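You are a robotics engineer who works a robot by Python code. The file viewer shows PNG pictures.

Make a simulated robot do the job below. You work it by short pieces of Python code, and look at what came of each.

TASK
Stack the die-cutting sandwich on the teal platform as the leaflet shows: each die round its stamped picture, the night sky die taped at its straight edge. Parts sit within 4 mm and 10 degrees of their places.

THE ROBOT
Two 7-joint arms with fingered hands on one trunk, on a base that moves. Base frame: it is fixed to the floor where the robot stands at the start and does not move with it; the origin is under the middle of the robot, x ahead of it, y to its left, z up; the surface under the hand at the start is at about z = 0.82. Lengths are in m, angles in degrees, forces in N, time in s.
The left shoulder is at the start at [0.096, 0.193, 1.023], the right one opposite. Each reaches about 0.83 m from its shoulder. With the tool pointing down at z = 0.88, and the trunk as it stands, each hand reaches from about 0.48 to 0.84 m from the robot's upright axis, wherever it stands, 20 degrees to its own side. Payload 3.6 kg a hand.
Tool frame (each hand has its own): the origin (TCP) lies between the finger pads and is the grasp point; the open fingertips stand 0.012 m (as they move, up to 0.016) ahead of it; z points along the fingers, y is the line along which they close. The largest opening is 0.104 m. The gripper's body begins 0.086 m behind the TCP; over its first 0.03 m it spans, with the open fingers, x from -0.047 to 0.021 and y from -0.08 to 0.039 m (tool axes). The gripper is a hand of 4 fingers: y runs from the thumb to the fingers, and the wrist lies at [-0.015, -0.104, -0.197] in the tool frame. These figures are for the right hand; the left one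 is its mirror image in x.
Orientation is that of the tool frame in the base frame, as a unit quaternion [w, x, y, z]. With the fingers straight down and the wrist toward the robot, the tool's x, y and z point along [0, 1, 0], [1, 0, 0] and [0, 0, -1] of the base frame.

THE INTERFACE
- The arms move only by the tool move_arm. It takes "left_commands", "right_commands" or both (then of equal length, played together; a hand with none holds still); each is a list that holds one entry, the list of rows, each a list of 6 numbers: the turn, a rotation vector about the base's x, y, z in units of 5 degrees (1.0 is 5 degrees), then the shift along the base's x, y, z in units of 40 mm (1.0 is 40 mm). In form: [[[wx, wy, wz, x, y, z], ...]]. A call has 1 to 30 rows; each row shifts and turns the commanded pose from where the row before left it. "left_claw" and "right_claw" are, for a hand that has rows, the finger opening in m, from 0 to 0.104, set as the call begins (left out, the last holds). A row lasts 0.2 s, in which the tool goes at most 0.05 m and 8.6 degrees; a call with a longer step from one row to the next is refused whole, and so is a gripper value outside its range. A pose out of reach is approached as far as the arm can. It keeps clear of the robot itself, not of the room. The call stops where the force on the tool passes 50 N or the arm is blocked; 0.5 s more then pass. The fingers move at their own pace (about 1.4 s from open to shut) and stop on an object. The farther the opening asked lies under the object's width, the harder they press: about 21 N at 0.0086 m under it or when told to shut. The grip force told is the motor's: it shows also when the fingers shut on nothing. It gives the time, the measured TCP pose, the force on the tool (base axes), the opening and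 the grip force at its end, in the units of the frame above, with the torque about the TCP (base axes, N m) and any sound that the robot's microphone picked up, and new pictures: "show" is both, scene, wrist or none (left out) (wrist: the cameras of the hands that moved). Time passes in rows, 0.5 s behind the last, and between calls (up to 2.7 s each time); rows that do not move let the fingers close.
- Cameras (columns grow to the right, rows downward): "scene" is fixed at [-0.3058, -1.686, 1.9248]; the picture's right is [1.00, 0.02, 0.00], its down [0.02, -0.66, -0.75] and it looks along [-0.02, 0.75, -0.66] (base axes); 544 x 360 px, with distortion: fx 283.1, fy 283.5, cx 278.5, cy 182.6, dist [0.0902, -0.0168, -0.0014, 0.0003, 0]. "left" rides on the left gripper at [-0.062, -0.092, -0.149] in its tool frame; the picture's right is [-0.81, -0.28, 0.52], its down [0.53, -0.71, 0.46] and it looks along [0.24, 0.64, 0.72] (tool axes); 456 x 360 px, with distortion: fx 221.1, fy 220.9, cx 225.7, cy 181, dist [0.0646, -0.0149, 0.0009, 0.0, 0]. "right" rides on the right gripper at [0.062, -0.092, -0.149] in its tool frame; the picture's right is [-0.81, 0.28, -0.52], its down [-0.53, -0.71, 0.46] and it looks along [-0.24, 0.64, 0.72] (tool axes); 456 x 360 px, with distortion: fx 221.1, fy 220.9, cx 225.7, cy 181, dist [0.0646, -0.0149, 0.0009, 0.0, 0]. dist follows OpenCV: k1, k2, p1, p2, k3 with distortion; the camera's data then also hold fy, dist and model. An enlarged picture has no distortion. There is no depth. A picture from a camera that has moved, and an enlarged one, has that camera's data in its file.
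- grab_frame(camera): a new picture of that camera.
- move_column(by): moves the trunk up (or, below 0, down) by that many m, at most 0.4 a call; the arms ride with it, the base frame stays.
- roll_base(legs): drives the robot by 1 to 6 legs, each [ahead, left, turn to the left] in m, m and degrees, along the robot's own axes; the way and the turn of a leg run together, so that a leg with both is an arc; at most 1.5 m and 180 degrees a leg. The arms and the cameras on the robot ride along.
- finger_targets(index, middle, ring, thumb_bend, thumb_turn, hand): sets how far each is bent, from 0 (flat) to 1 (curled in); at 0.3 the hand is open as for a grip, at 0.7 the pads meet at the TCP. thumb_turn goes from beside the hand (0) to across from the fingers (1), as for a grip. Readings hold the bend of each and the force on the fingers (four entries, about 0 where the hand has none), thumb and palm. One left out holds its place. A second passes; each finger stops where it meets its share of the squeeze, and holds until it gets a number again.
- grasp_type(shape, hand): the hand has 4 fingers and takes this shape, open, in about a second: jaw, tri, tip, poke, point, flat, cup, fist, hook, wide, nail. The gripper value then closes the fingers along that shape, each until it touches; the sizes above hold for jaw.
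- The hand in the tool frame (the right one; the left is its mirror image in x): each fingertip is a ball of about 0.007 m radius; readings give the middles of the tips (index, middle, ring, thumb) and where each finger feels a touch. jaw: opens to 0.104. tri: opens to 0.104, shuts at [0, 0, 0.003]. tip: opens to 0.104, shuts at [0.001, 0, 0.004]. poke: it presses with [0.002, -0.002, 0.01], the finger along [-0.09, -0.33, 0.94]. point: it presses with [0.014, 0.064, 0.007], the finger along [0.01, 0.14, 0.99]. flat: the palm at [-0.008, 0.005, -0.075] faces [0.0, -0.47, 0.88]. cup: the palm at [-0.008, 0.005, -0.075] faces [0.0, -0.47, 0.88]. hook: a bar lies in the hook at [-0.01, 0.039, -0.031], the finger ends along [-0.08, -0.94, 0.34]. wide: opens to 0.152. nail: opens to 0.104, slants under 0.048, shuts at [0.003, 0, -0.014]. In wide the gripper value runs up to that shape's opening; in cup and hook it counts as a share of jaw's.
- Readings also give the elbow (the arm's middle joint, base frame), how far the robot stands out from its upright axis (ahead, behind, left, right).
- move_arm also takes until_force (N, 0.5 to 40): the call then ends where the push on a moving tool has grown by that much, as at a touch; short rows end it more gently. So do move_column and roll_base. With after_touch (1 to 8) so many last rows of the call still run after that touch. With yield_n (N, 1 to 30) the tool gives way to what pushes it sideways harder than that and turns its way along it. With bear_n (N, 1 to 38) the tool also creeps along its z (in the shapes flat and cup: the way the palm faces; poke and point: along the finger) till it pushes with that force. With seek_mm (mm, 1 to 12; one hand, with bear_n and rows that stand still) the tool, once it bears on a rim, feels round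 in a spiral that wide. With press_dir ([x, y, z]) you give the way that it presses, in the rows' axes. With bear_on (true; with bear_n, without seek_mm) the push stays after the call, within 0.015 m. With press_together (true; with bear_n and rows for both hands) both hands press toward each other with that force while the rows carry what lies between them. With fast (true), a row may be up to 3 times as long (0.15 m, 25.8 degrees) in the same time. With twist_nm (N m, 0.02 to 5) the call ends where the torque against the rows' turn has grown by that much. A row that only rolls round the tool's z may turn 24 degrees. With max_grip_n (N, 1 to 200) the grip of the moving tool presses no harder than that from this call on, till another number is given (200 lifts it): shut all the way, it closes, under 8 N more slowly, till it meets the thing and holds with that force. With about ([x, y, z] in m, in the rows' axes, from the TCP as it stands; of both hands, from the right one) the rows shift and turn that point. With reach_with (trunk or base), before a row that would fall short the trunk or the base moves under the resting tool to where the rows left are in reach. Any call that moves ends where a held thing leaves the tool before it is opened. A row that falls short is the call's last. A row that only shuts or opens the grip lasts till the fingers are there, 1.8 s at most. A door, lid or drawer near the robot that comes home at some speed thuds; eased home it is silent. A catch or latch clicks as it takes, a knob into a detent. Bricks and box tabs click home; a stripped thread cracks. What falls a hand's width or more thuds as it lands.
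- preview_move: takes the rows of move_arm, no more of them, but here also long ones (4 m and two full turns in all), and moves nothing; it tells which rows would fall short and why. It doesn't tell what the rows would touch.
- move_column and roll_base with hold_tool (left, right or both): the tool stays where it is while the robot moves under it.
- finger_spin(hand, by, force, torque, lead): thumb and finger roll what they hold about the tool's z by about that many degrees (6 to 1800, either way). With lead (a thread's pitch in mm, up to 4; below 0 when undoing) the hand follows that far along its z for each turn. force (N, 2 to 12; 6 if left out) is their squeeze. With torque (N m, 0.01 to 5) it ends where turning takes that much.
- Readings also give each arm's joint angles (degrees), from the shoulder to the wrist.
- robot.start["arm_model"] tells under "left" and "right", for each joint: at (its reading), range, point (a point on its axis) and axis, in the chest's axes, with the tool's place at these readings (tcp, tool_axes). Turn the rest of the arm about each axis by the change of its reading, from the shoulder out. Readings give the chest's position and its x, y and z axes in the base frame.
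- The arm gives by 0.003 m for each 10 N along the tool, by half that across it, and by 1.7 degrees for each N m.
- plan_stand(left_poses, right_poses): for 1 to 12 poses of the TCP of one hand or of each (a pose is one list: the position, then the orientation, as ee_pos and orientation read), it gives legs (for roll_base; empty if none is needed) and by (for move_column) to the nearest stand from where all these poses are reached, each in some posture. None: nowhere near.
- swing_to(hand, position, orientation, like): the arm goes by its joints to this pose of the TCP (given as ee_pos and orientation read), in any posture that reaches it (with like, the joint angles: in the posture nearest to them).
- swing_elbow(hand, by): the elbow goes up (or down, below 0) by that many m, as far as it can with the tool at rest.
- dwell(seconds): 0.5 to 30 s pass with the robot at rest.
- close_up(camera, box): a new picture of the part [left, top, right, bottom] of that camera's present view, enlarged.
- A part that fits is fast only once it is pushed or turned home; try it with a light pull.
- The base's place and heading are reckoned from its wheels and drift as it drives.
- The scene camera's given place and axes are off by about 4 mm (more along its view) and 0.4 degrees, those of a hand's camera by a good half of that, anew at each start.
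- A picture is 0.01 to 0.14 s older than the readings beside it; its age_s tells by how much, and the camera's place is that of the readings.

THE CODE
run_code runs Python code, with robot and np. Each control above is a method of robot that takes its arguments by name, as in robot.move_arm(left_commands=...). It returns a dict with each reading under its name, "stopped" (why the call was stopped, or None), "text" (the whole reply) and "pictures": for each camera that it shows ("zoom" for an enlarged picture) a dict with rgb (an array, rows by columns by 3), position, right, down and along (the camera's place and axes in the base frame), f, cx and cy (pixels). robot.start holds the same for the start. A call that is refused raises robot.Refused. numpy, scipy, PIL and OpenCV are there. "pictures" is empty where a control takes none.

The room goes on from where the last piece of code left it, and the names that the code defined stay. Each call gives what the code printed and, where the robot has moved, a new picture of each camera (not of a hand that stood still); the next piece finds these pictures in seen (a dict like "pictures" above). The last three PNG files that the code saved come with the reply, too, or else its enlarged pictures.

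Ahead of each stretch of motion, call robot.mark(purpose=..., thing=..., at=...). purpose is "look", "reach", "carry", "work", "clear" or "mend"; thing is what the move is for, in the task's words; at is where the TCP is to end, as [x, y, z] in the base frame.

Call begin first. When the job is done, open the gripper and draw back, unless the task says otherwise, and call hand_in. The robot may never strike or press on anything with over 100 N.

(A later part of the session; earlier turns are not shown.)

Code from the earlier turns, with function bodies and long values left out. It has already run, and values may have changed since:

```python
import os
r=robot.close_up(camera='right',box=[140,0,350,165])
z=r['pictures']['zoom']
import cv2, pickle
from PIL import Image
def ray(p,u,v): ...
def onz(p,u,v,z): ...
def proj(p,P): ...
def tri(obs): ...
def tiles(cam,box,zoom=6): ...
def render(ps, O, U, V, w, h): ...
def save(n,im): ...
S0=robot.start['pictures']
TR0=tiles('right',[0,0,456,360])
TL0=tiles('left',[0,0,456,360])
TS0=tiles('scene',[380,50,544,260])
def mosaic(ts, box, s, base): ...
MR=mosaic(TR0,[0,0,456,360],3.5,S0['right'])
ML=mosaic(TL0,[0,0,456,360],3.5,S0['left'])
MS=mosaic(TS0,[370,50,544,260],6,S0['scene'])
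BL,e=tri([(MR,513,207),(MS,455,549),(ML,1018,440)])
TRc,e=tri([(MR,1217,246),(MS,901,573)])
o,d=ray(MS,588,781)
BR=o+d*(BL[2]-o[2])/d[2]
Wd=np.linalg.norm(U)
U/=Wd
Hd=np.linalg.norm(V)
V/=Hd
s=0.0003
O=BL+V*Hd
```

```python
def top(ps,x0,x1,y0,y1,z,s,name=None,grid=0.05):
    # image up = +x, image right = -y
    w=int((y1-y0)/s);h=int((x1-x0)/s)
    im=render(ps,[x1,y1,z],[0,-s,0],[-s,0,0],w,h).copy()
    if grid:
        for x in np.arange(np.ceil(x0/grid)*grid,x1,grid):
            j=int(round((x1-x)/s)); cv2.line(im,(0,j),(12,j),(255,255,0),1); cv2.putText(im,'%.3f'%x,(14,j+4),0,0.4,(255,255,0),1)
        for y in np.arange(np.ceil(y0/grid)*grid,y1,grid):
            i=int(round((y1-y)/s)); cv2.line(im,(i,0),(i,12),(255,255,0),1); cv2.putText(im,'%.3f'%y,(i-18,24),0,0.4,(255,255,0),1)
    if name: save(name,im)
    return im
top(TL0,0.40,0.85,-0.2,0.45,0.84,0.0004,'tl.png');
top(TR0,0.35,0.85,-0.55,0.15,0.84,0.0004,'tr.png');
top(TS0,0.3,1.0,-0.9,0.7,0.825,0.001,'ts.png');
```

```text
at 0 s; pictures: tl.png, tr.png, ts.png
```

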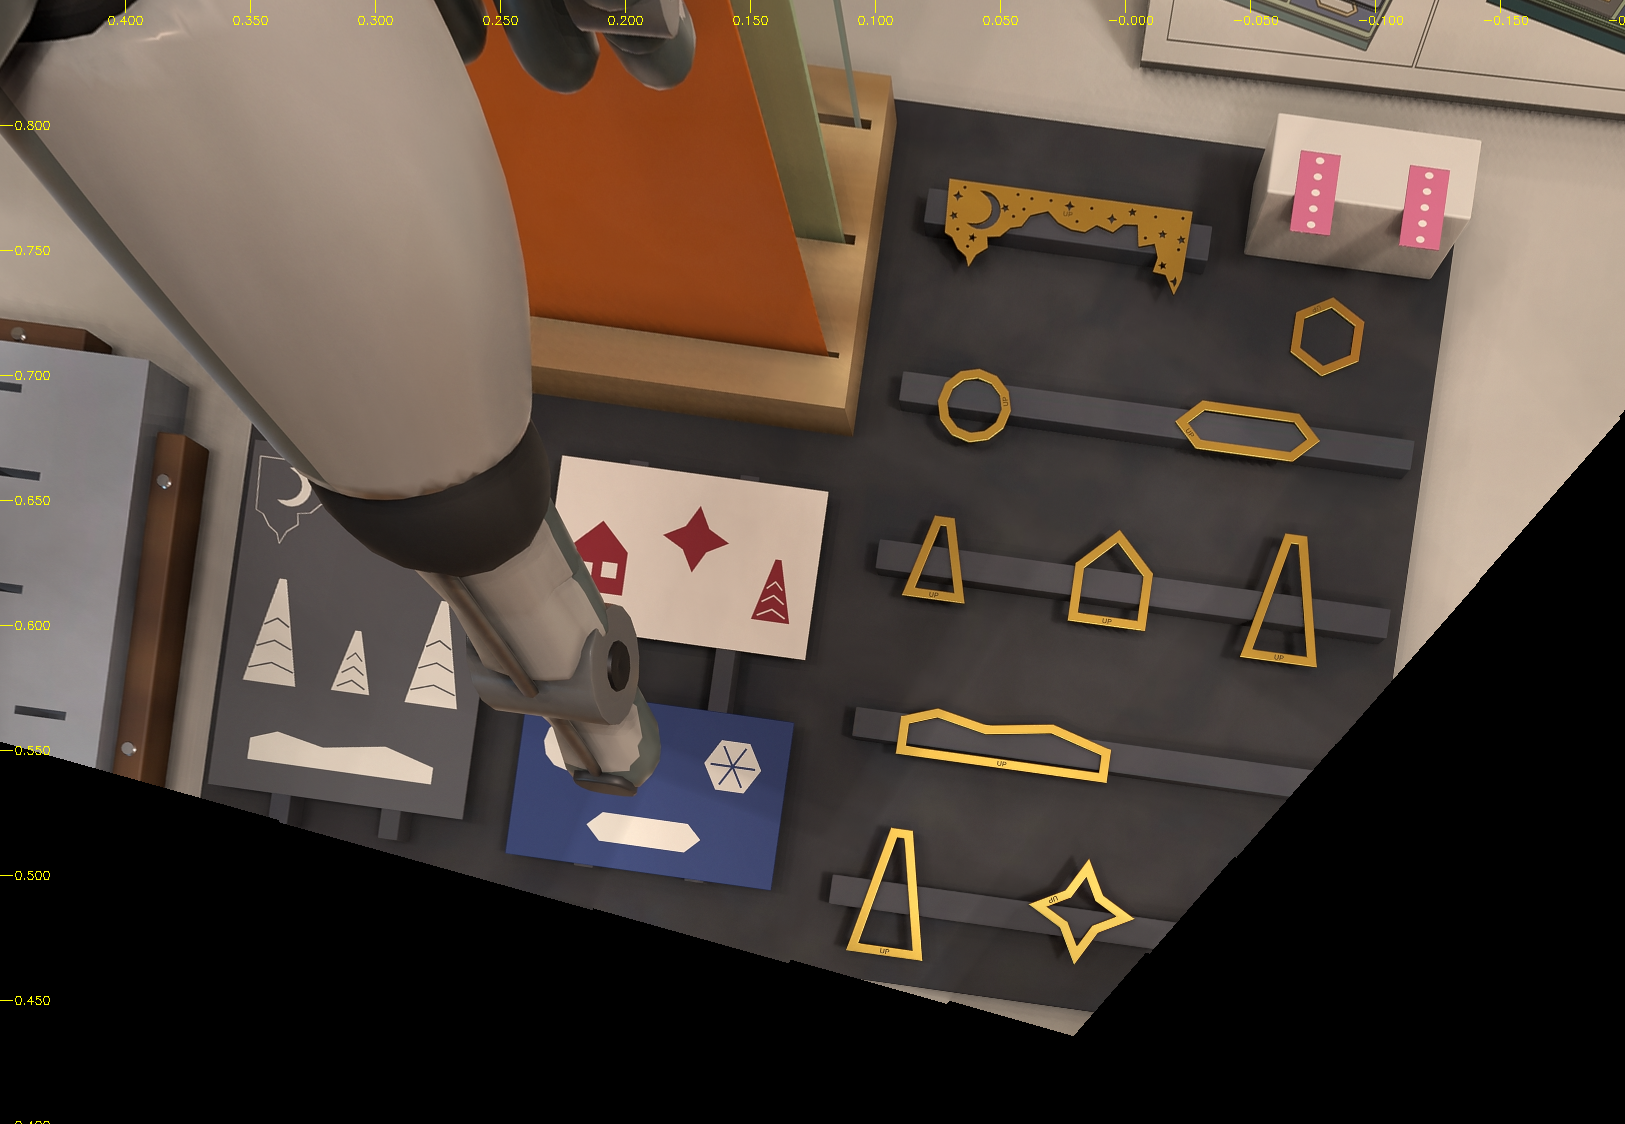

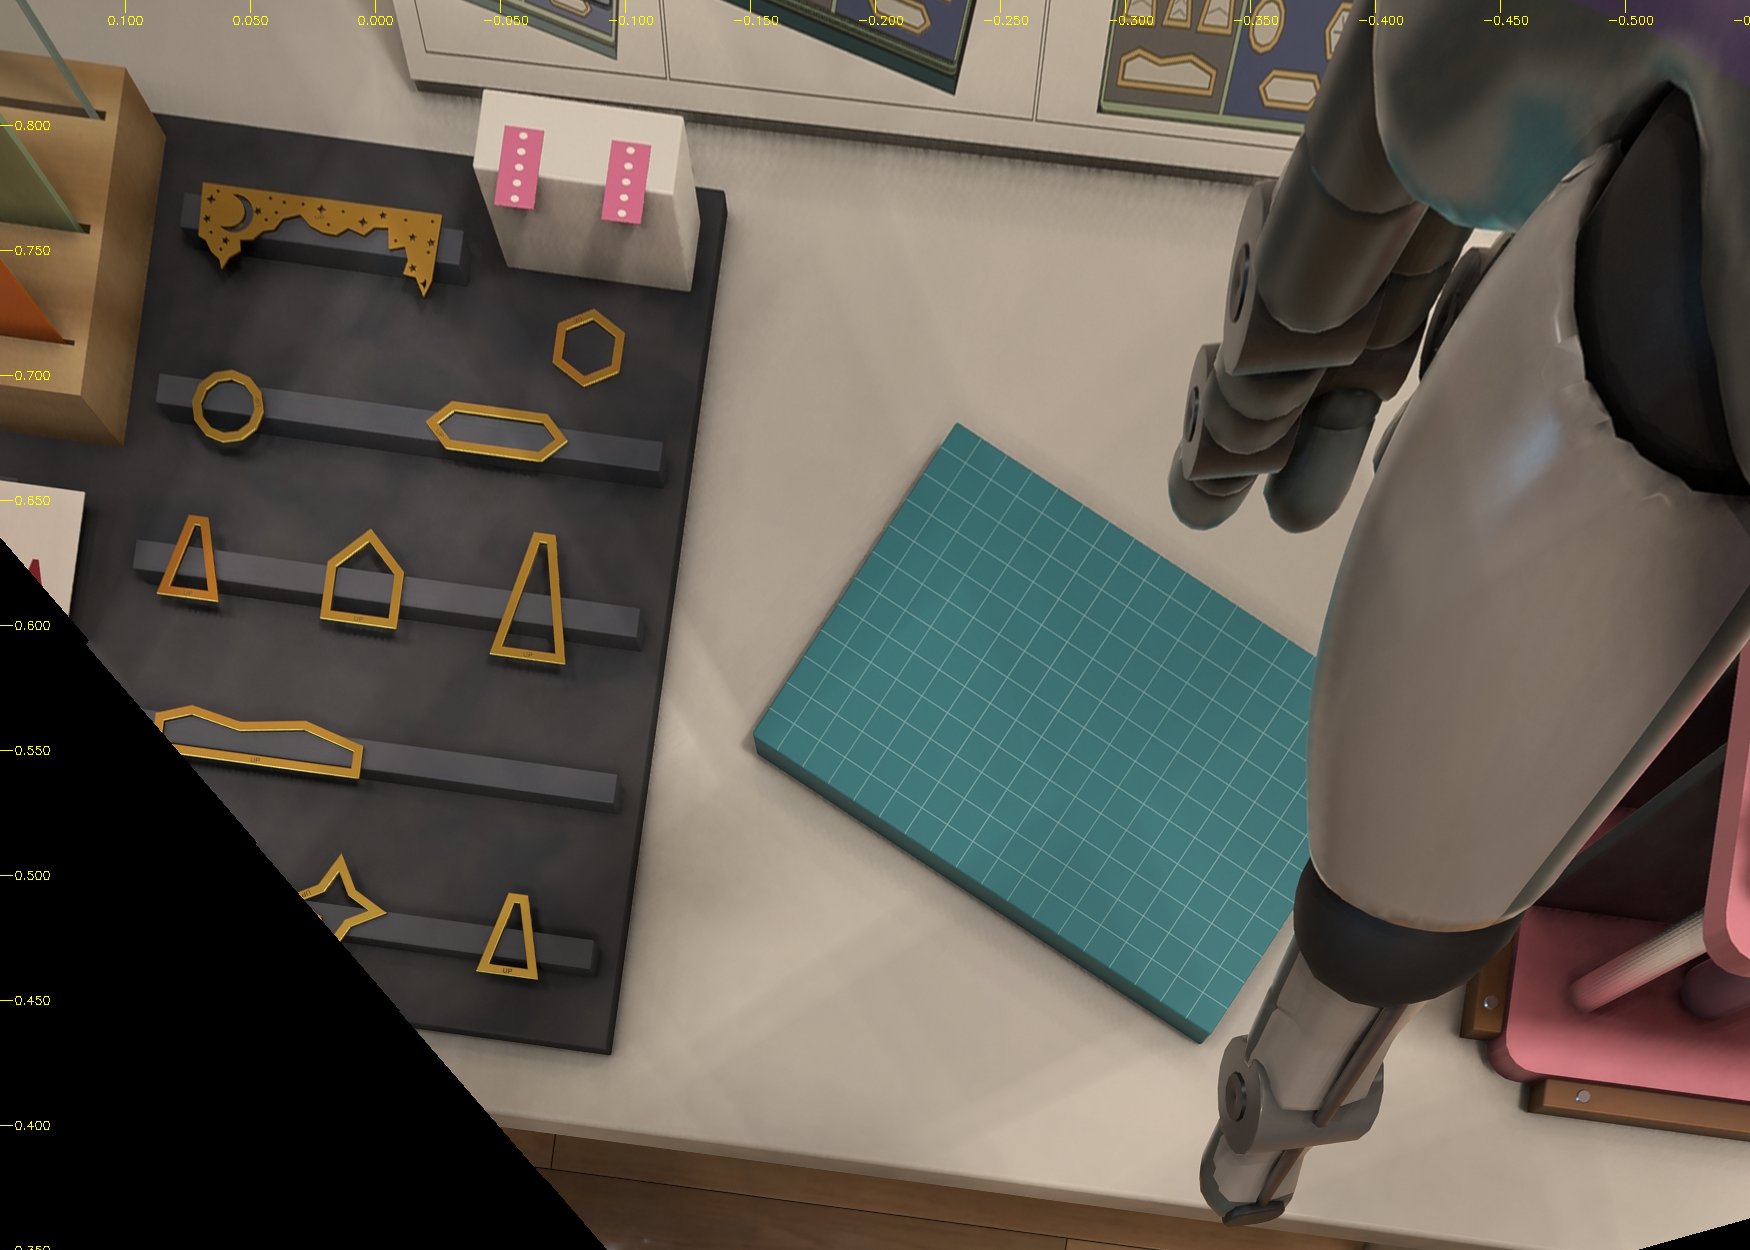

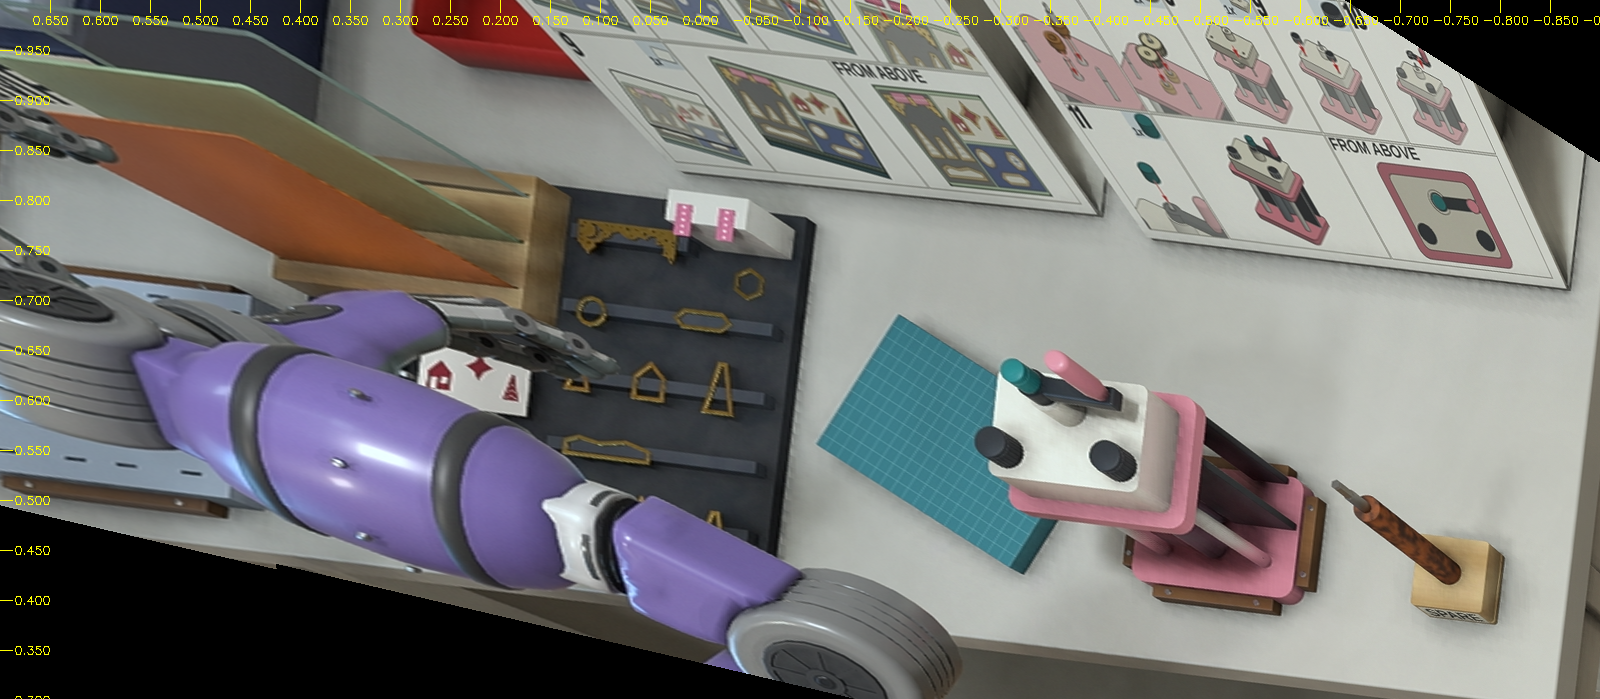

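```python
def view(ps,base,box,s,name=None,step=None):
    q=mosaic(ps,box,s,base); im=q['rgb'].copy()
    if name: save(name,im)
    return q
VS=view(TS0,S0['scene'],[400,85,460,145],18,'a.png')
VL=view(TL0,S0['left'],[160,110,290,240],8,'b.png')
VR=view(TR0,S0['right'],[10,0,130,70],10,'c.png')
```

```text
at 0 s; pictures: a.png, b.png, c.png
```

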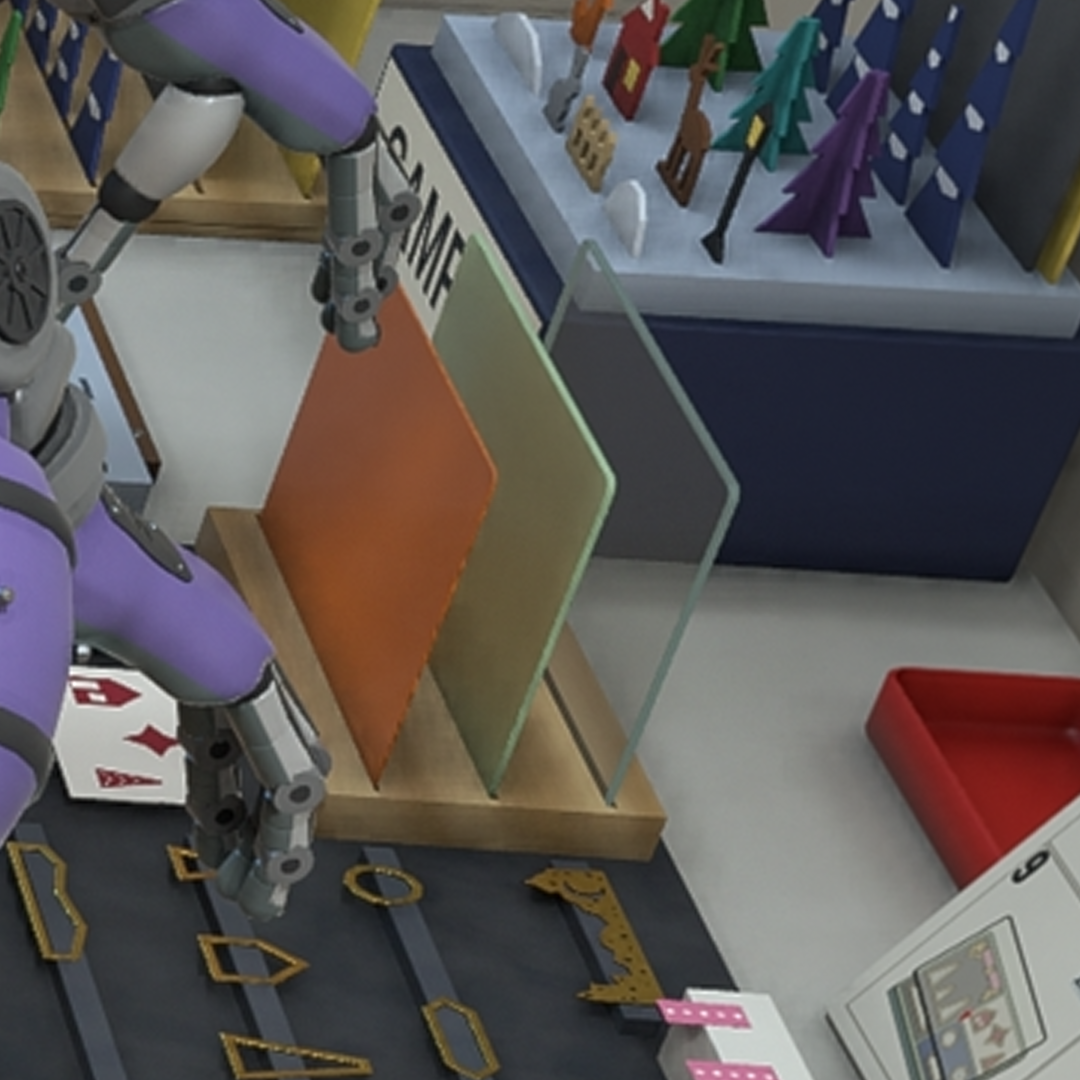

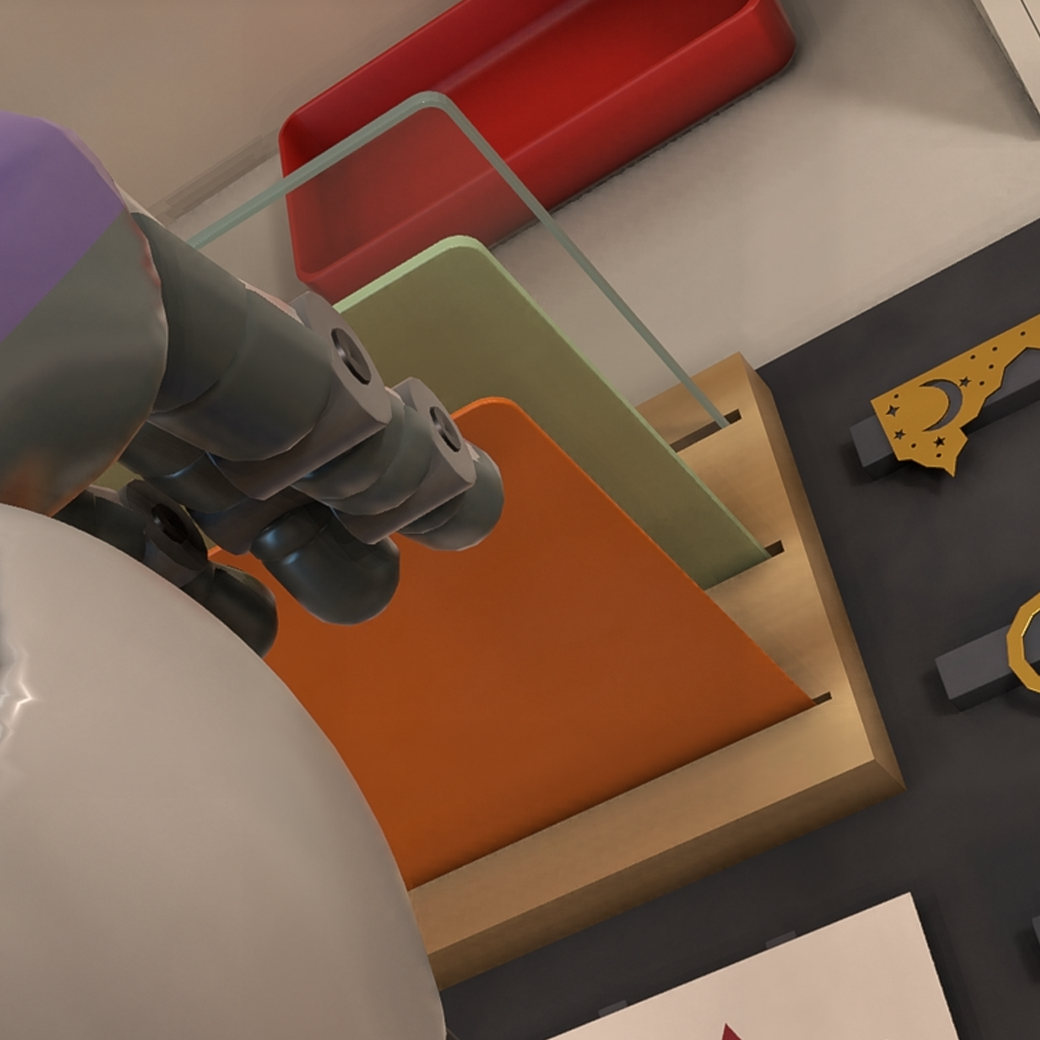

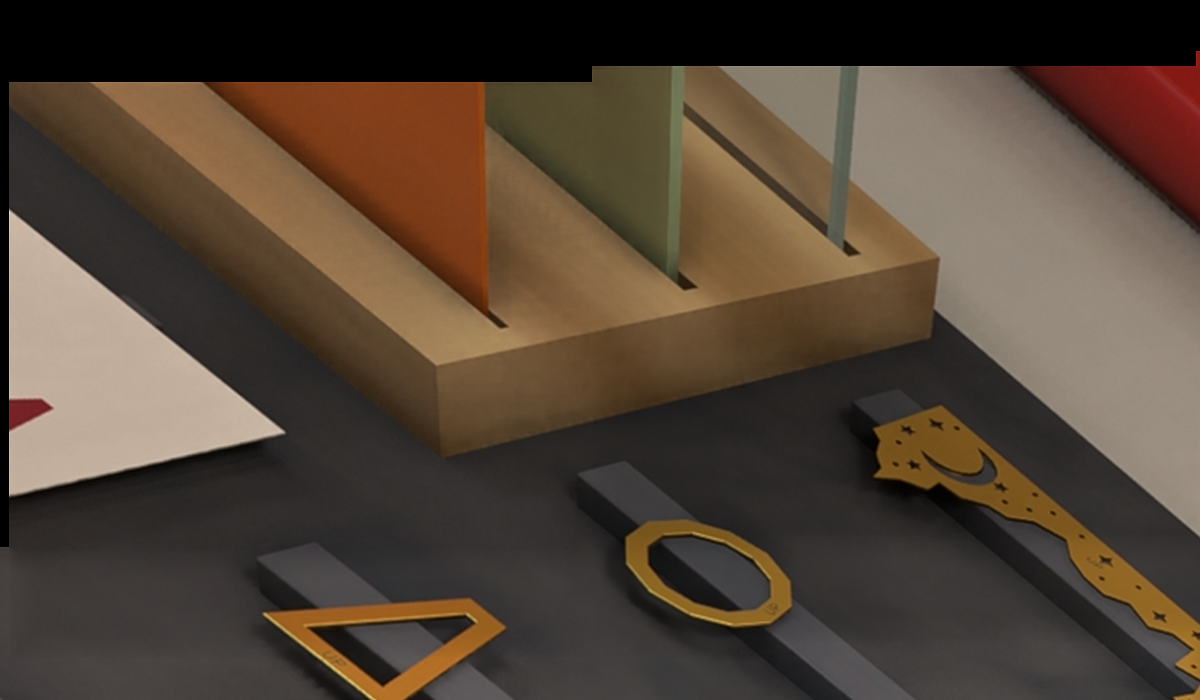

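```python
from scipy.optimize import least_squares
from scipy.spatial.transform import Rotation as Rot
np.set_printoptions(precision=4,suppress=True,linewidth=160)
CAL={'scene':np.zeros(6),'left':np.zeros(6),'right':np.zeros(6)}
def tag(ps,c):
    for p in (ps if isinstance(ps,list) else [ps]): p['cam']=c
    return ps
tag(TR0+[MR,VR,S0['right']],'right');tag(TL0+[ML,VL,S0['left']],'left');tag(TS0+[MS,VS,S0['scene']],'scene')
def cor(p,cal=None):
    if isinstance(p,list): return [cor(q,cal) for q in p]
    c=(cal or CAL)[p['cam']]
    R=np.stack([p['right'],p['down'],p['along']],1); R2=R@Rot.from_rotvec(c[3:]).as_matrix()
    q=dict(p); q['position']=p['position']+R@c[:3]; q['right'],q['down'],q['along']=R2.T
    return q
PTS={
'rk_nr':[(VR,437,365),(VL,872,759)],
'rk_fr':[(VR,939,257),(VL,740,352),(VS,666,818)],
'rk_nrb':[(VR,443,457),(VL,906,788)],
'rk_frb':[(VR,932,337),(VS,650,861)],
'wc_fr':[(VR,286,433),(VL,910,893)],
'wc_nr':[(ML,1002,909),(VS,72,798)],
'o_slot':[(VR,488,315),(VL,816,706),(VS,376,786)],
'g_slot':[(VR,675,284),(VL,770,555),(VS,494,795)],
'c_slot':[(VR,836,248),(VL,725,425),(VS,610,802)],
'sky_tl':[(VR,942,406),(VL,871,401),(VS,603,871)],
'sky_tipl':[(VR,874,477),(VL,953,477),(VS,526,882)],
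'lf_bl':[(MR,513,207),(VS,829,1014),(ML,1018,440)],
'lf_tr':[(MR,1217,246),(MS,901,573)],
'mat_fr':[(MR,636,345),(MS,461,607)],
'p_nl':[(MR,489,550),(MS,260,613)],'p_fl':[(MR,701,497),(MS,406,657)],'p_nr':[(MR,693,904),(MS,198,724)],
'hex':[(MR,525,337),(ML,1255,474),(MS,381,578)],
'tree_l':[(MR,346,399),(ML,1384,711),(VS,221,1034)],'tree_r':[(MR,393,435),(ML,1470,679)],
'star_r':[(MR,98,463),(ML,1502,1028)],'star_t':[(MR,102,410),(ML,1390,979)],
'cloud_r':[(MR,172,385),(ML,1345,888),(VS,44,960)],
'house_t':[(MR,321,293),(ML,1194,679),(VS,308,965)],
'tb_nr':[(MR,614,332),(ML,1301,358)],'tb_nl':[(MR,519,247),(ML,1140,440)],
'o_top':[(VL,508,390),(VS,497,473)],'g_top':[(VL,464,228),(VS,615,478)],'c_top':[(VL,434,90),(VS,738,488)],
}
PRI={'scene':np.array([.004,.004,.008,.007,.007,.007]),'left':np.array([.0022]*3+[.004]*3),'right':np.array([.0022]*3+[.004]*3)}
def ba(PTS,sig=0.0006,verbose=True):
    names=list(PTS); cams=['scene','left','right']
    X0=np.array([tri([(cor(p),u,v) for p,u,v in PTS[n]])[0] for n in names])
    def res(x):
        cal={c:x[6*i:6*i+6] for i,c in enumerate(cams)}; X=x[18:].reshape(-1,3); cache={}
        r=[cal[c]/PRI[c] for c in cams]
        for n,P in zip(names,X):
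            for p,u,v in PTS[n]:
                if id(p) not in cache: cache[id(p)]=cor(p,cal)
                r.append((proj(cache[id(p)],P)[0]-[u,v])/p['f']/sig)
        return np.concatenate(r)
    s=least_squares(res,np.r_[np.concatenate([CAL[c] for c in cams]),X0.ravel()],loss='soft_l1',f_scale=2.0,x_scale=0.001)
    for i,c in enumerate(cams): CAL[c]=s.x[6*i:6*i+6].copy()
    X=dict(zip(names,s.x[18:].reshape(-1,3)))
    if verbose:
        for c in cams: print(c,CAL[c])
        for n in names: print(n,X[n],[tuple(np.round(proj(cor(p),X[n])[0]-[u,v],1).tolist()) for p,u,v in PTS[n]])
    return X
X=ba(PTS)
print(np.linalg.norm(X['p_nl']-X['p_fl']),np.linalg.norm(X['p_nl']-X['p_nr']))
c=cor(VS)
print('far tops',onz(c,474,228,X['g_top'][2]),onz(c,590,237,X['c_top'][2]),onz(c,260,514,X['o_slot'][2]))
```

```text
scene [ 0.0021 -0.0013 -0.     -0.0044  0.0068  0.0058]
left [-0.0008 -0.0009  0.0023 -0.0016 -0.0004  0.0004]
right [ 0.0001  0.0027 -0.002   0.0049 -0.0007  0.0021]
rk_nr [0.6823 0.1121 0.8502] [(0.0, -0.0), (-0.0, 0.0)]
rk_fr [0.8082 0.0934 0.8522] [(-0.1, 0.1), (0.1, 0.1), (1.9, -1.2)]
rk_nrb [0.682  0.1114 0.8312] [(1.1, -0.5), (-0.0, 1.0)]
rk_frb [0.8084 0.0928 0.8328] [(-0.1, 0.2), (0.8, -1.4)]
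wc_fr [0.655  0.12   0.8389] [(-0.2, 0.1), (0.0, -0.2)]
wc_nr [0.5886 0.1298 0.8369] [(0.0, 0.0), (1.7, 0.1)]
o_slot [0.7023 0.1179 0.8503] [(-1.9, 0.7), (0.1, -1.7), (0.7, 0.7)]
g_slot [0.7472 0.1117 0.8492] [(0.7, -0.7), (0.1, 0.6), (-0.2, 2.9)]
c_slot [0.7916 0.1065 0.8494] [(0.6, -0.8), (0.2, 0.7), (0.4, 3.2)]
sky_tl [0.7787 0.0714 0.8406] [(0.0, -0.1), (0.1, 0.2), (1.4, 0.1)]
sky_tipl [0.7445 0.0643 0.8399] [(0.6, -0.1), (-0.1, 0.3), (-1.9, -0.5)]
lf_bl [ 0.839  -0.0072  0.8268] [(0.0, 0.1), (-0.9, -2.0), (-0.1, -0.0)]
lf_tr [ 0.9373 -0.4391  1.0883] [(-0.1, 0.2), (0.3, -1.2)]
mat_fr [ 0.7858 -0.1369  0.8311] [(0.1, -0.3), (-1.7, 2.3)]
p_nl [ 0.5601 -0.1486  0.831 ] [(0.1, -0.2), (-2.9, 0.9)]
p_fl [ 0.6858 -0.233   0.8359] [(0.1, -0.2), (-1.1, 0.9)]
p_nr [ 0.4417 -0.3344  0.8262] [(-0.1, 0.1), (2.7, -0.3)]
hex [ 0.7203 -0.0815  0.8333] [(0.6, -0.4), (0.0, 0.4), (-0.6, 0.5)]
tree_l [ 0.5891 -0.0448  0.839 ] [(-0.0, -0.0), (0.0, 0.0), (1.0, 0.9)]
tree_r [ 0.5848 -0.0746  0.8402] [(0.3, -0.1), (0.0, 0.2)]
star_r [ 0.4845 -0.0024  0.8394] [(0.1, -0.0), (-0.0, 0.1)]
star_t [0.5081 0.0156 0.8391] [(-0.1, 0.0), (0.0, -0.1)]
cloud_r [0.539  0.0085 0.8391] [(0.1, 0.1), (-0.0, 0.1), (1.9, -3.5)]
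house_t [0.6369 0.0038 0.8453] [(-1.3, 0.9), (-0.1, -1.3), (1.0, -13.4)]
tb_nr [ 0.7475 -0.1259  0.8581] [(0.0, -0.0), (0.0, 0.0)]
tb_nl [ 0.7574 -0.0473  0.8606] [(-0.7, 0.4), (-0.1, -0.6)]
o_top [0.7016 0.1168 0.9891] [(0.0, 0.0), (0.3, -0.3)]
g_top [0.7448 0.1123 0.9899] [(0.0, 0.0), (0.6, -0.6)]
c_top [0.7896 0.107  0.9883] [(-0.0, -0.0), (-0.6, 0.7)]
0.15153434091728052 0.22044107130706314
far tops [0.7713 0.3285 0.9899] [0.8181 0.3242 0.9883] [0.7331 0.3447 0.8503]
at 0 s; pictures: none, as the robot has not moved
```

```python
AM=robot.start['arm_model']
def Rz(a): return Rot.from_euler('z',a,degrees=True).as_matrix()
def Rax(ax,a): return Rot.from_rotvec(np.asarray(ax,float)/np.linalg.norm(ax)*np.radians(a)).as_matrix()
def q2R(q): return Rot.from_quat([q[1],q[2],q[3],q[0]]).as_matrix()
def R2q(R):
    q=Rot.from_matrix(R).as_quat(); return [float(q[3]),float(q[0]),float(q[1]),float(q[2])]
def rod(a,t):
    K=np.array([[0,-a[2],a[1]],[a[2],0,-a[0]],[-a[1],a[0],0]]); return np.eye(3)+np.sin(t)*K+(1-np.cos(t))*K@K
def fk(h,q,chest):
    m=AM[h]; R=chest[1].copy(); t=np.array(chest[0],float); pts=[];axs=[]
    for i in range(7):
        a=np.array(m['axis'][i]);a=a/np.linalg.norm(a);p=np.array(m['point'][i]); pts.append(R@p+t); axs.append(R@a)
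        Ri=rod(a,np.radians(q[i]-m['at'][i])); t=t+R@(p-Ri@p); R=R@Ri
    return R@np.array(m['tcp'])+t, R@np.array(m['tool_axes']).T, np.array(pts),np.array(axs)
def ik(h,P,R,chest,q0,iters=150):
    rg=np.array(AM[h]['range']); q=np.array(q0,float); mid=rg.mean(1); half=(rg[:,1]-rg[:,0])/2
    for it in range(iters):
        p,Rc,pts,axs=fk(h,q,chest)
        e=np.r_[P-p,0.2*Rot.from_matrix(R@Rc.T).as_rotvec()]
        J=np.vstack([np.cross(axs,p-pts).T,0.2*axs.T])
        Jp=J.T@np.linalg.inv(J@J.T+1e-4*np.eye(6))
        z=(q-mid)/half
        dq=Jp@e+(np.eye(7)-Jp@J)@(-0.15*z**5)*(it<iters-15)
        dq=np.degrees(dq); dq*=min(1,10/max(1e-9,np.abs(dq).max()))
        q=np.clip(q+dq,rg[:,0],rg[:,1])
    p,Rc,pts,axs=fk(h,q,chest)
    return q,np.linalg.norm(P-p),np.degrees(np.linalg.norm(Rot.from_matrix(R@Rc.T).as_rotvec())),pts
st=robot.start
CH0=(np.array(st['chest position']),np.array(st['chest axes']).T)
def chest_at(x,y,a): return (Rz(a)@CH0[0]+[x,y,0],Rz(a)@CH0[1])
for h in ['left','right']: print(fk(h,st[h+'_joint angles'],CH0)[0],st[h+'_ee_pos'])
f_t=np.array([0,.88,.47]);f_t/=np.linalg.norm(f_t);n_t=np.array([0,-f_t[2],f_t[1]])
def flatpose(h,C,Rp,half=0.118,tip=np.array([-0.01,0.106,-0.02])):
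    # Rp columns: f (finger direction), u (to the left), up-along-edge
    s=1 if h=='left' else -1
    f=Rp[:,0]; n=-s*Rp[:,1]
    R=np.stack([np.cross(f,n),f,n],1)@np.stack([[1,0,0],f_t,n_t],1).T
    t=tip*[-s,1,1]
    return C+s*half*Rp[:,1]-R@t,R
def Rpl(yaw,pitch): return Rz(yaw)@Rax([0,1,0],pitch)
for base in [(0,0,0),(0.06,-0.08,-10),(0.06,-0.1,-15),(0.09,-0.08,-8)]:
    ch=chest_at(*base); print('base',base)
    for h in ['left','right']:
        q=st[h+'_joint angles']
        for C,Rp in [([0.80,0.22,0.93],Rpl(-7.7,0)),([0.715,0.23,0.93],Rpl(-7.7,0)),([0.62,0.1,0.96],Rpl(-15,30)),([0.58,-0.1,0.93],Rpl(-25,60)),([0.56,-0.285,0.9],Rpl(-33,90)),([0.56,-0.285,0.84],Rpl(-33,90))]:
            P,R=flatpose(h,np.array(C),Rp); q,ep,er,pts=ik(h,P,R,ch,q)
            print(h,C,np.round(q),'%.3f %.1f'%(ep,er),'elbow',np.round(pts[3],2),'wrist',np.round(pts[5],2))
robot.close_up(camera='scene',box=[270,120,430,240]);
```

```text
[0.5689 0.1183 1.0501] [0.5703, 0.118, 1.0502]
[ 0.3906 -0.2654  1.0529] [0.3915, -0.266, 1.0531]
base (0, 0, 0)
left [0.8, 0.22, 0.93] [ 78.  26.   9.  69.  86. -55.  30.] 0.000 0.0 elbow [0.3  0.33 0.83] wrist [0.56 0.43 0.92]
left [0.715, 0.23, 0.93] [ 61.  30.  17.  92.  87. -57.  41.] 0.000 0.0 elbow [0.23 0.36 0.79] wrist [0.47 0.44 0.92]
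left [0.62, 0.1, 0.96] [ 83.  59. -20. 114.  86. -63. 100.] 0.000 0.0 elbow [0.24 0.46 0.93] wrist [0.44 0.33 1.09]
left [0.58, -0.1, 0.93] [125.  30. -62.  92.  94. -79. 120.] 0.000 0.0 elbow [0.38 0.33 1.03] wrist [0.53 0.12 1.16]
left [0.56, -0.285, 0.9] [138. -19. -66.  15.  98. -96. 102.] 0.050 8.8 elbow [0.37 0.07 1.09] wrist [ 0.62 -0.07  1.16]
left [0.56, -0.285, 0.84] [132. -19. -66.  15.  94. -93. 100.] 0.052 8.0 elbow [0.38 0.06 1.06] wrist [ 0.63 -0.07  1.1 ]
right [0.8, 0.22, 0.93] [ 151.  -18. -147.   77. -164.   57.   61.] 0.001 3.5 elbow [ 0.37 -0.08  1.12] wrist [0.51 0.09 0.93]
right [0.715, 0.23, 0.93] [ 155.  -15. -139.   96. -164.   73.   55.] 0.004 1.0 elbow [ 0.37 -0.09  1.14] wrist [0.42 0.09 0.93]
right [0.62, 0.1, 0.96] [ 141.   25.  -90.  127. -139.   88.   16.] 0.000 0.0 elbow [ 0.38 -0.3   1.1 ] wrist [ 0.35 -0.01  1.09]
right [0.58, -0.1, 0.93] [ 132.   59.  -66.  128. -100.   87.   -4.] 0.000 0.0 elbow [ 0.28 -0.45  1.05] wrist [ 0.38 -0.2   1.16]
right [0.56, -0.285, 0.9] [129.  74. -65.  92. -73.  97. -34.] 0.000 0.0 elbow [ 0.21 -0.48  1.04] wrist [ 0.46 -0.43  1.17]
right [0.56, -0.285, 0.84] [118.  77. -64.  96. -75.  88. -36.] 0.000 0.0 elbow [ 0.19 -0.49  1.02] wrist [ 0.46 -0.43  1.11]
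base (0.06, -0.08, -10)
left [0.8, 0.22, 0.93] [ 59.  39.  36.  76.  94. -67.  30.] 0.000 0.0 elbow [0.33 0.28 0.82] wrist [0.56 0.43 0.92]
left [0.715, 0.23, 0.93] [ 42.  38.  48.  92. 100. -69.  35.] 0.000 0.0 elbow [0.26 0.29 0.79] wrist [0.47 0.44 0.92]
left [0.62, 0.1, 0.96] [ 17.  65.  55. 120. 104. -69.  86.] 0.000 0.0 elbow [0.22 0.39 0.91] wrist [0.44 0.33 1.09]
left [0.58, -0.1, 0.93] [ -8. 114.  63. 116. 120. -58. 113.] 0.000 0.0 elbow [0.35 0.34 1.12] wrist [0.53 0.12 1.16]
left [0.56, -0.285, 0.9] [-35. 147.  87.  71. 127. -85. 121.] 0.123 14.5 elbow [0.47 0.19 1.11] wrist [ 0.68 -0.    1.17]
left [0.56, -0.285, 0.84] [-41. 147.  86.  75. 122. -80. 121.] 0.112 13.1 elbow [0.48 0.19 1.08] wrist [ 0.68 -0.02  1.11]
right [0.8, 0.22, 0.93] [ 139.  -23. -126.   65. -164.   61.   37.] 0.100 10.2 elbow [ 0.42 -0.19  1.07] wrist [0.55 0.03 0.93]
right [0.715, 0.23, 0.93] [ 142.  -23. -120.   82. -164.   77.   35.] 0.081 8.8 elbow [ 0.41 -0.19  1.08] wrist [0.46 0.06 0.94]
right [0.62, 0.1, 0.96] [ 149.   -4.  -90.  117. -134.   90.   26.] 0.000 0.0 elbow [ 0.41 -0.29  1.14] wrist [ 0.35 -0.01  1.09]
right [0.58, -0.1, 0.93] [ 140.   34.  -73.  130. -101.   88.   16.] 0.000 0.0 elbow [ 0.35 -0.48  1.1 ] wrist [ 0.38 -0.2   1.16]
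right [0.56, -0.285, 0.9] [131.  62. -67. 109. -72.  90. -16.] 0.000 0.0 elbow [ 0.24 -0.57  1.05] wrist [ 0.46 -0.43  1.17]
right [0.56, -0.285, 0.84] [123.  65. -68. 113. -77.  83. -17.] 0.000 0.0 elbow [ 0.23 -0.58  1.02] wrist [ 0.46 -0.43  1.11]
base (0.06, -0.1, -15)
left [0.8, 0.22, 0.93] [ 54.  44.  45.  72.  96. -71.  27.] 0.000 0.0 elbow [0.34 0.26 0.83] wrist [0.56 0.43 0.92]
left [0.715, 0.23, 0.93] [ 36.  40.  59.  87. 103. -73.  32.] 0.000 0.0 elbow [0.27 0.27 0.8 ] wrist [0.47 0.44 0.92]
left [0.62, 0.1, 0.96] [  6.  60.  70. 117. 107. -74.  81.] 0.000 0.0 elbow [0.22 0.35 0.9 ] wrist [0.44 0.33 1.09]
left [0.58, -0.1, 0.93] [  3. 104.  54. 118. 119. -64. 112.] 0.000 0.0 elbow [0.34 0.33 1.09] wrist [0.53 0.12 1.16]
left [0.56, -0.285, 0.9] [-33. 147.  85.  76. 128. -85. 121.] 0.043 5.3 elbow [0.49 0.13 1.11] wrist [ 0.67 -0.09  1.17]
left [0.56, -0.285, 0.84] [-38. 147.  82.  80. 124. -79. 120.] 0.029 3.6 elbow [0.5  0.13 1.09] wrist [ 0.66 -0.11  1.11]
right [0.8, 0.22, 0.93] [ 135.  -23. -123.   59. -164.   59.   34.] 0.193 18.0 elbow [ 0.41 -0.24  1.05] wrist [ 0.57 -0.03  0.94]
right [0.715, 0.23, 0.93] [ 138.  -23. -117.   77. -164.   75.   31.] 0.164 16.4 elbow [ 0.4  -0.24  1.06] wrist [0.49 0.01 0.94]
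right [0.62, 0.1, 0.96] [ 149.  -12.  -89.  109. -134.   87.   24.] 0.000 0.0 elbow [ 0.39 -0.29  1.13] wrist [ 0.35 -0.01  1.09]
right [0.58, -0.1, 0.93] [ 141.   24.  -75.  125. -103.   86.   16.] 0.000 0.0 elbow [ 0.35 -0.48  1.1 ] wrist [ 0.38 -0.2   1.16]
right [0.56, -0.285, 0.9] [133.  52. -70. 107. -73.  88. -13.] 0.000 0.0 elbow [ 0.25 -0.59  1.05] wrist [ 0.46 -0.43  1.17]
right [0.56, -0.285, 0.84] [125.  55. -72. 111. -78.  82. -14.] 0.000 0.0 elbow [ 0.24 -0.59  1.03] wrist [ 0.46 -0.43  1.11]
base (0.09, -0.08, -8)
left [0.8, 0.22, 0.93] [ 55.  38.  36.  83.  95. -67.  33.] 0.000 0.0 elbow [0.33 0.29 0.81] wrist [0.56 0.43 0.92]
left [0.715, 0.23, 0.93] [ 38.  36.  49.  97. 101. -69.  37.] 0.000 0.0 elbow [0.26 0.29 0.78] wrist [0.47 0.44 0.92]
left [0.62, 0.1, 0.96] [ 14.  64.  58. 125. 105. -69.  87.] 0.000 0.0 elbow [0.22 0.39 0.91] wrist [0.44 0.33 1.09]
left [0.58, -0.1, 0.93] [ -6. 115.  62. 121. 120. -57. 117.] 0.000 0.0 elbow [0.36 0.35 1.13] wrist [0.53 0.12 1.16]
left [0.56, -0.285, 0.9] [-34. 147.  87.  78. 127. -83. 125.] 0.121 14.7 elbow [0.49 0.21 1.11] wrist [ 0.68 -0.    1.17]
left [0.56, -0.285, 0.84] [-40. 147.  86.  82. 122. -77. 125.] 0.112 13.5 elbow [0.5  0.2  1.08] wrist [ 0.68 -0.02  1.11]
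right [0.8, 0.22, 0.93] [ 142.  -23. -125.   74. -164.   68.   38.] 0.061 6.7 elbow [ 0.45 -0.18  1.08] wrist [0.54 0.05 0.93]
right [0.715, 0.23, 0.93] [ 143.  -23. -119.   89. -164.   84.   35.] 0.058 6.5 elbow [ 0.45 -0.18  1.08] wrist [0.45 0.07 0.93]
right [0.62, 0.1, 0.96] [ 151.   -4.  -90.  122. -131.   94.   32.] 0.000 0.0 elbow [ 0.44 -0.27  1.15] wrist [ 0.35 -0.01  1.09]
right [0.58, -0.1, 0.93] [142.  37. -71. 137. -98.  90.  21.] 0.000 0.0 elbow [ 0.39 -0.48  1.1 ] wrist [ 0.38 -0.2   1.16]
right [0.56, -0.285, 0.9] [128.  69. -63. 116. -70.  91. -13.] 0.000 0.0 elbow [ 0.25 -0.58  1.04] wrist [ 0.46 -0.43  1.17]
right [0.56, -0.285, 0.84] [119.  73. -63. 121. -75.  84. -15.] 0.000 0.0 elbow [ 0.24 -0.59  1.02] wrist [ 0.46 -0.43  1.11]
at 0 s; pictures: 111_zoom.png
```

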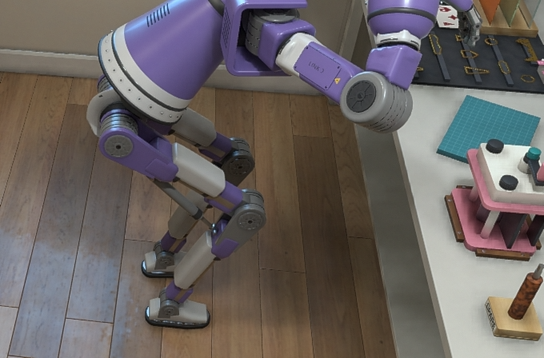

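```python
PTS.update({'knob_l':[(MR,1134,970),(MS,316,711)],'knob_r':[(MR,1289,1090),(MS,343,784)],'dc_nr':[(MR,1250,1172),(MS,300,838)],'screw1':[(MR,922,1083),(MS,227,818)],'screw2':[(MR,1041,1168),(MS,245,888)]})
LEVEL=[['p_nl','p_fl','p_nr'],['wc_fr','wc_nr'],['sky_tl','sky_tipl','tree_l','tree_r','star_r','star_t','cloud_r'],['rk_nr','rk_fr','o_slot','g_slot','c_slot'],['rk_nrb','rk_frb','mat_fr'],['screw1','screw2'],['knob_l','knob_r'],['tb_nr','tb_nl']]
PTS.pop('house_t')
def ba(PTS,sig=0.0006,verbose=True):
    names=list(PTS); cams=['scene','left','right']
    X0=np.array([tri([(cor(p),u,v) for p,u,v in PTS[n]])[0] for n in names])
    def res(x):
        cal={c:x[6*i:6*i+6] for i,c in enumerate(cams)}; X=x[18:].reshape(-1,3); cache={}
        r=[cal[c]/PRI[c] for c in cams]
        for n,P in zip(names,X):
            for p,u,v in PTS[n]:
                if id(p) not in cache: cache[id(p)]=cor(p,cal)
                r.append((proj(cache[id(p)],P)[0]-[u,v])/p['f']/sig)
        for g in LEVEL:
            z=np.array([X[names.index(n),2] for n in g if n in names]); 
            if len(z): r.append((z-z.mean())/0.0003)
        return np.concatenate(r)
    s=least_squares(res,np.r_[np.concatenate([CAL[c] for c in cams]),X0.ravel()],loss='soft_l1',f_scale=2.0,x_scale=0.001)
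    for i,c in enumerate(cams): CAL[c]=s.x[6*i:6*i+6].copy()
    X=dict(zip(names,s.x[18:].reshape(-1,3)))
    if verbose:
        for c in cams: print(c,CAL[c])
        for n in names: print(n,X[n],[tuple(np.round(proj(cor(p),X[n])[0]-[u,v],1).tolist()) for p,u,v in PTS[n]])
    return X
X=ba(PTS)
print(np.linalg.norm(X['p_nl']-X['p_fl']),np.linalg.norm(X['p_nl']-X['p_nr']))
c=cor(MS)
zk=X['knob_l'][2]
for n,uv,z in [('pink top nl',(262,722),X['dc_nr'][2]),('white top nl',(287,711),zk-0.012),('white top fl',(420,716),zk-0.012),('teal',(394,724),zk+0.03),('handle',(421,752),zk+0.06),('edge1',(228,1150),0.823),('edge2',(130,720),0.823)]: print(n,onz(c,*uv,z))
VP=view(TR0,S0['right'],[185,235,215,270],25,'a.png')
VP2=view(TS0,S0['scene'],[398,148,450,185],20,'b.png')
c=cor(S0['scene']); print('toe',onz(c,326,224,0.02),onz(c,324,209,0.02))
```

```text
scene [ 0.0018 -0.0059 -0.004  -0.0048  0.0049  0.0111]
left [-0.     -0.0003  0.0029 -0.0038 -0.0006  0.0008]
right [ 0.0005  0.0025 -0.0015  0.0022 -0.0036  0.0013]
rk_nr [0.6817 0.1127 0.8484] [(-0.2, 0.5), (-0.2, -0.1)]
rk_fr [0.8091 0.0945 0.8487] [(0.5, 2.3), (-1.2, 0.8), (3.1, 0.2)]
rk_nrb [0.6812 0.1118 0.8295] [(0.9, -0.5), (-0.0, 0.8)]
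rk_frb [0.8092 0.0942 0.8295] [(-0.2, 0.3), (2.0, -1.0)]
wc_fr [0.6543 0.1205 0.8373] [(-0.4, 0.4), (-0.1, -0.3)]
wc_nr [0.5872 0.1298 0.8372] [(0.0, 0.0), (1.6, -2.4)]
o_slot [0.7017 0.1185 0.8484] [(-2.0, 1.2), (-0.2, -1.8), (0.4, 0.9)]
g_slot [0.746  0.1119 0.8481] [(0.2, -2.2), (1.0, 0.1), (-1.2, 1.3)]
c_slot [0.7904 0.1067 0.8481] [(0.3, -2.4), (1.0, 0.1), (-0.8, 1.3)]
sky_tl [0.7785 0.0721 0.8382] [(0.2, 0.3), (-0.1, 0.3), (1.5, -0.0)]
sky_tipl [0.7439 0.0648 0.838 ] [(0.5, -0.4), (0.1, 0.2), (-2.1, -1.0)]
lf_bl [ 0.8387 -0.0066  0.8242] [(0.1, 0.1), (-0.4, -2.7), (-0.1, 0.1)]
lf_tr [ 0.938  -0.4392  1.0854] [(-0.1, 0.2), (0.3, -1.2)]
mat_fr [ 0.7845 -0.1368  0.8295] [(0.2, -0.3), (-2.0, 1.7)]
p_nl [ 0.5583 -0.1486  0.8311] [(0.1, -0.2), (-2.9, 0.3)]
p_fl [ 0.6877 -0.2329  0.8313] [(-0.2, 0.0), (0.8, 3.1)]
p_nr [ 0.4387 -0.3326  0.831 ] [(-0.0, 0.2), (2.7, -5.2)]
hex [ 0.7198 -0.0811  0.8312] [(0.6, -0.4), (0.1, 0.4), (-0.3, 0.5)]
tree_l [ 0.5883 -0.0445  0.8379] [(-0.3, -0.4), (0.2, -0.2), (1.7, 1.0)]
tree_r [ 0.5842 -0.0743  0.8383] [(0.3, 0.3), (-0.2, 0.2)]
star_r [ 0.4837 -0.0021  0.8382] [(0.1, 0.1), (-0.1, 0.1)]
star_t [0.5073 0.0159 0.838 ] [(-0.2, 0.0), (0.1, -0.2)]
cloud_r [0.5382 0.0088 0.838 ] [(-0.0, 0.0), (0.0, -0.0), (2.6, -2.7)]
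tb_nr [ 0.7466 -0.1253  0.8566] [(-0.2, -0.6), (0.3, -0.2)]
tb_nl [ 0.758  -0.0471  0.8572] [(-0.3, 1.6), (-0.4, -0.2)]
o_top [0.7015 0.1173 0.9872] [(-0.0, -0.1), (-0.9, 0.7)]
g_top [0.7449 0.1129 0.9877] [(-0.0, -0.0), (-0.2, 0.2)]
c_top [0.79   0.1076 0.9859] [(-0.1, -0.1), (-0.9, 1.2)]
knob_l [ 0.4527 -0.4879  0.9673] [(0.1, -0.1), (-1.0, -0.3)]
knob_r [ 0.4403 -0.5882  0.9675] [(-0.1, 0.1), (0.6, 0.3)]
dc_nr [ 0.414  -0.6126  0.9283] [(-0.2, 0.2), (7.7, -0.8)]
screw1 [ 0.4118 -0.4882  0.8318] [(-0.0, -0.2), (-2.7, 3.6)]
screw2 [ 0.4006 -0.5759  0.8314] [(0.3, -0.1), (-1.8, -1.0)]
0.15440771087604752 0.21938128331620077
pink top nl [ 0.4282 -0.4564  0.9283]
white top nl [ 0.4365 -0.4736  0.9553]
white top fl [ 0.5539 -0.4801  0.9553]
teal [ 0.4902 -0.543   0.9973]
handle [ 0.4723 -0.6157  1.0273]
edge1 [ 0.2955 -0.8627  0.823 ]
edge2 [ 0.3711 -0.3251  0.823 ]
toe [ 0.0784 -0.0836  0.02  ] [0.0804 0.0924 0.02  ]
at 0 s; pictures: a.png, b.png
```

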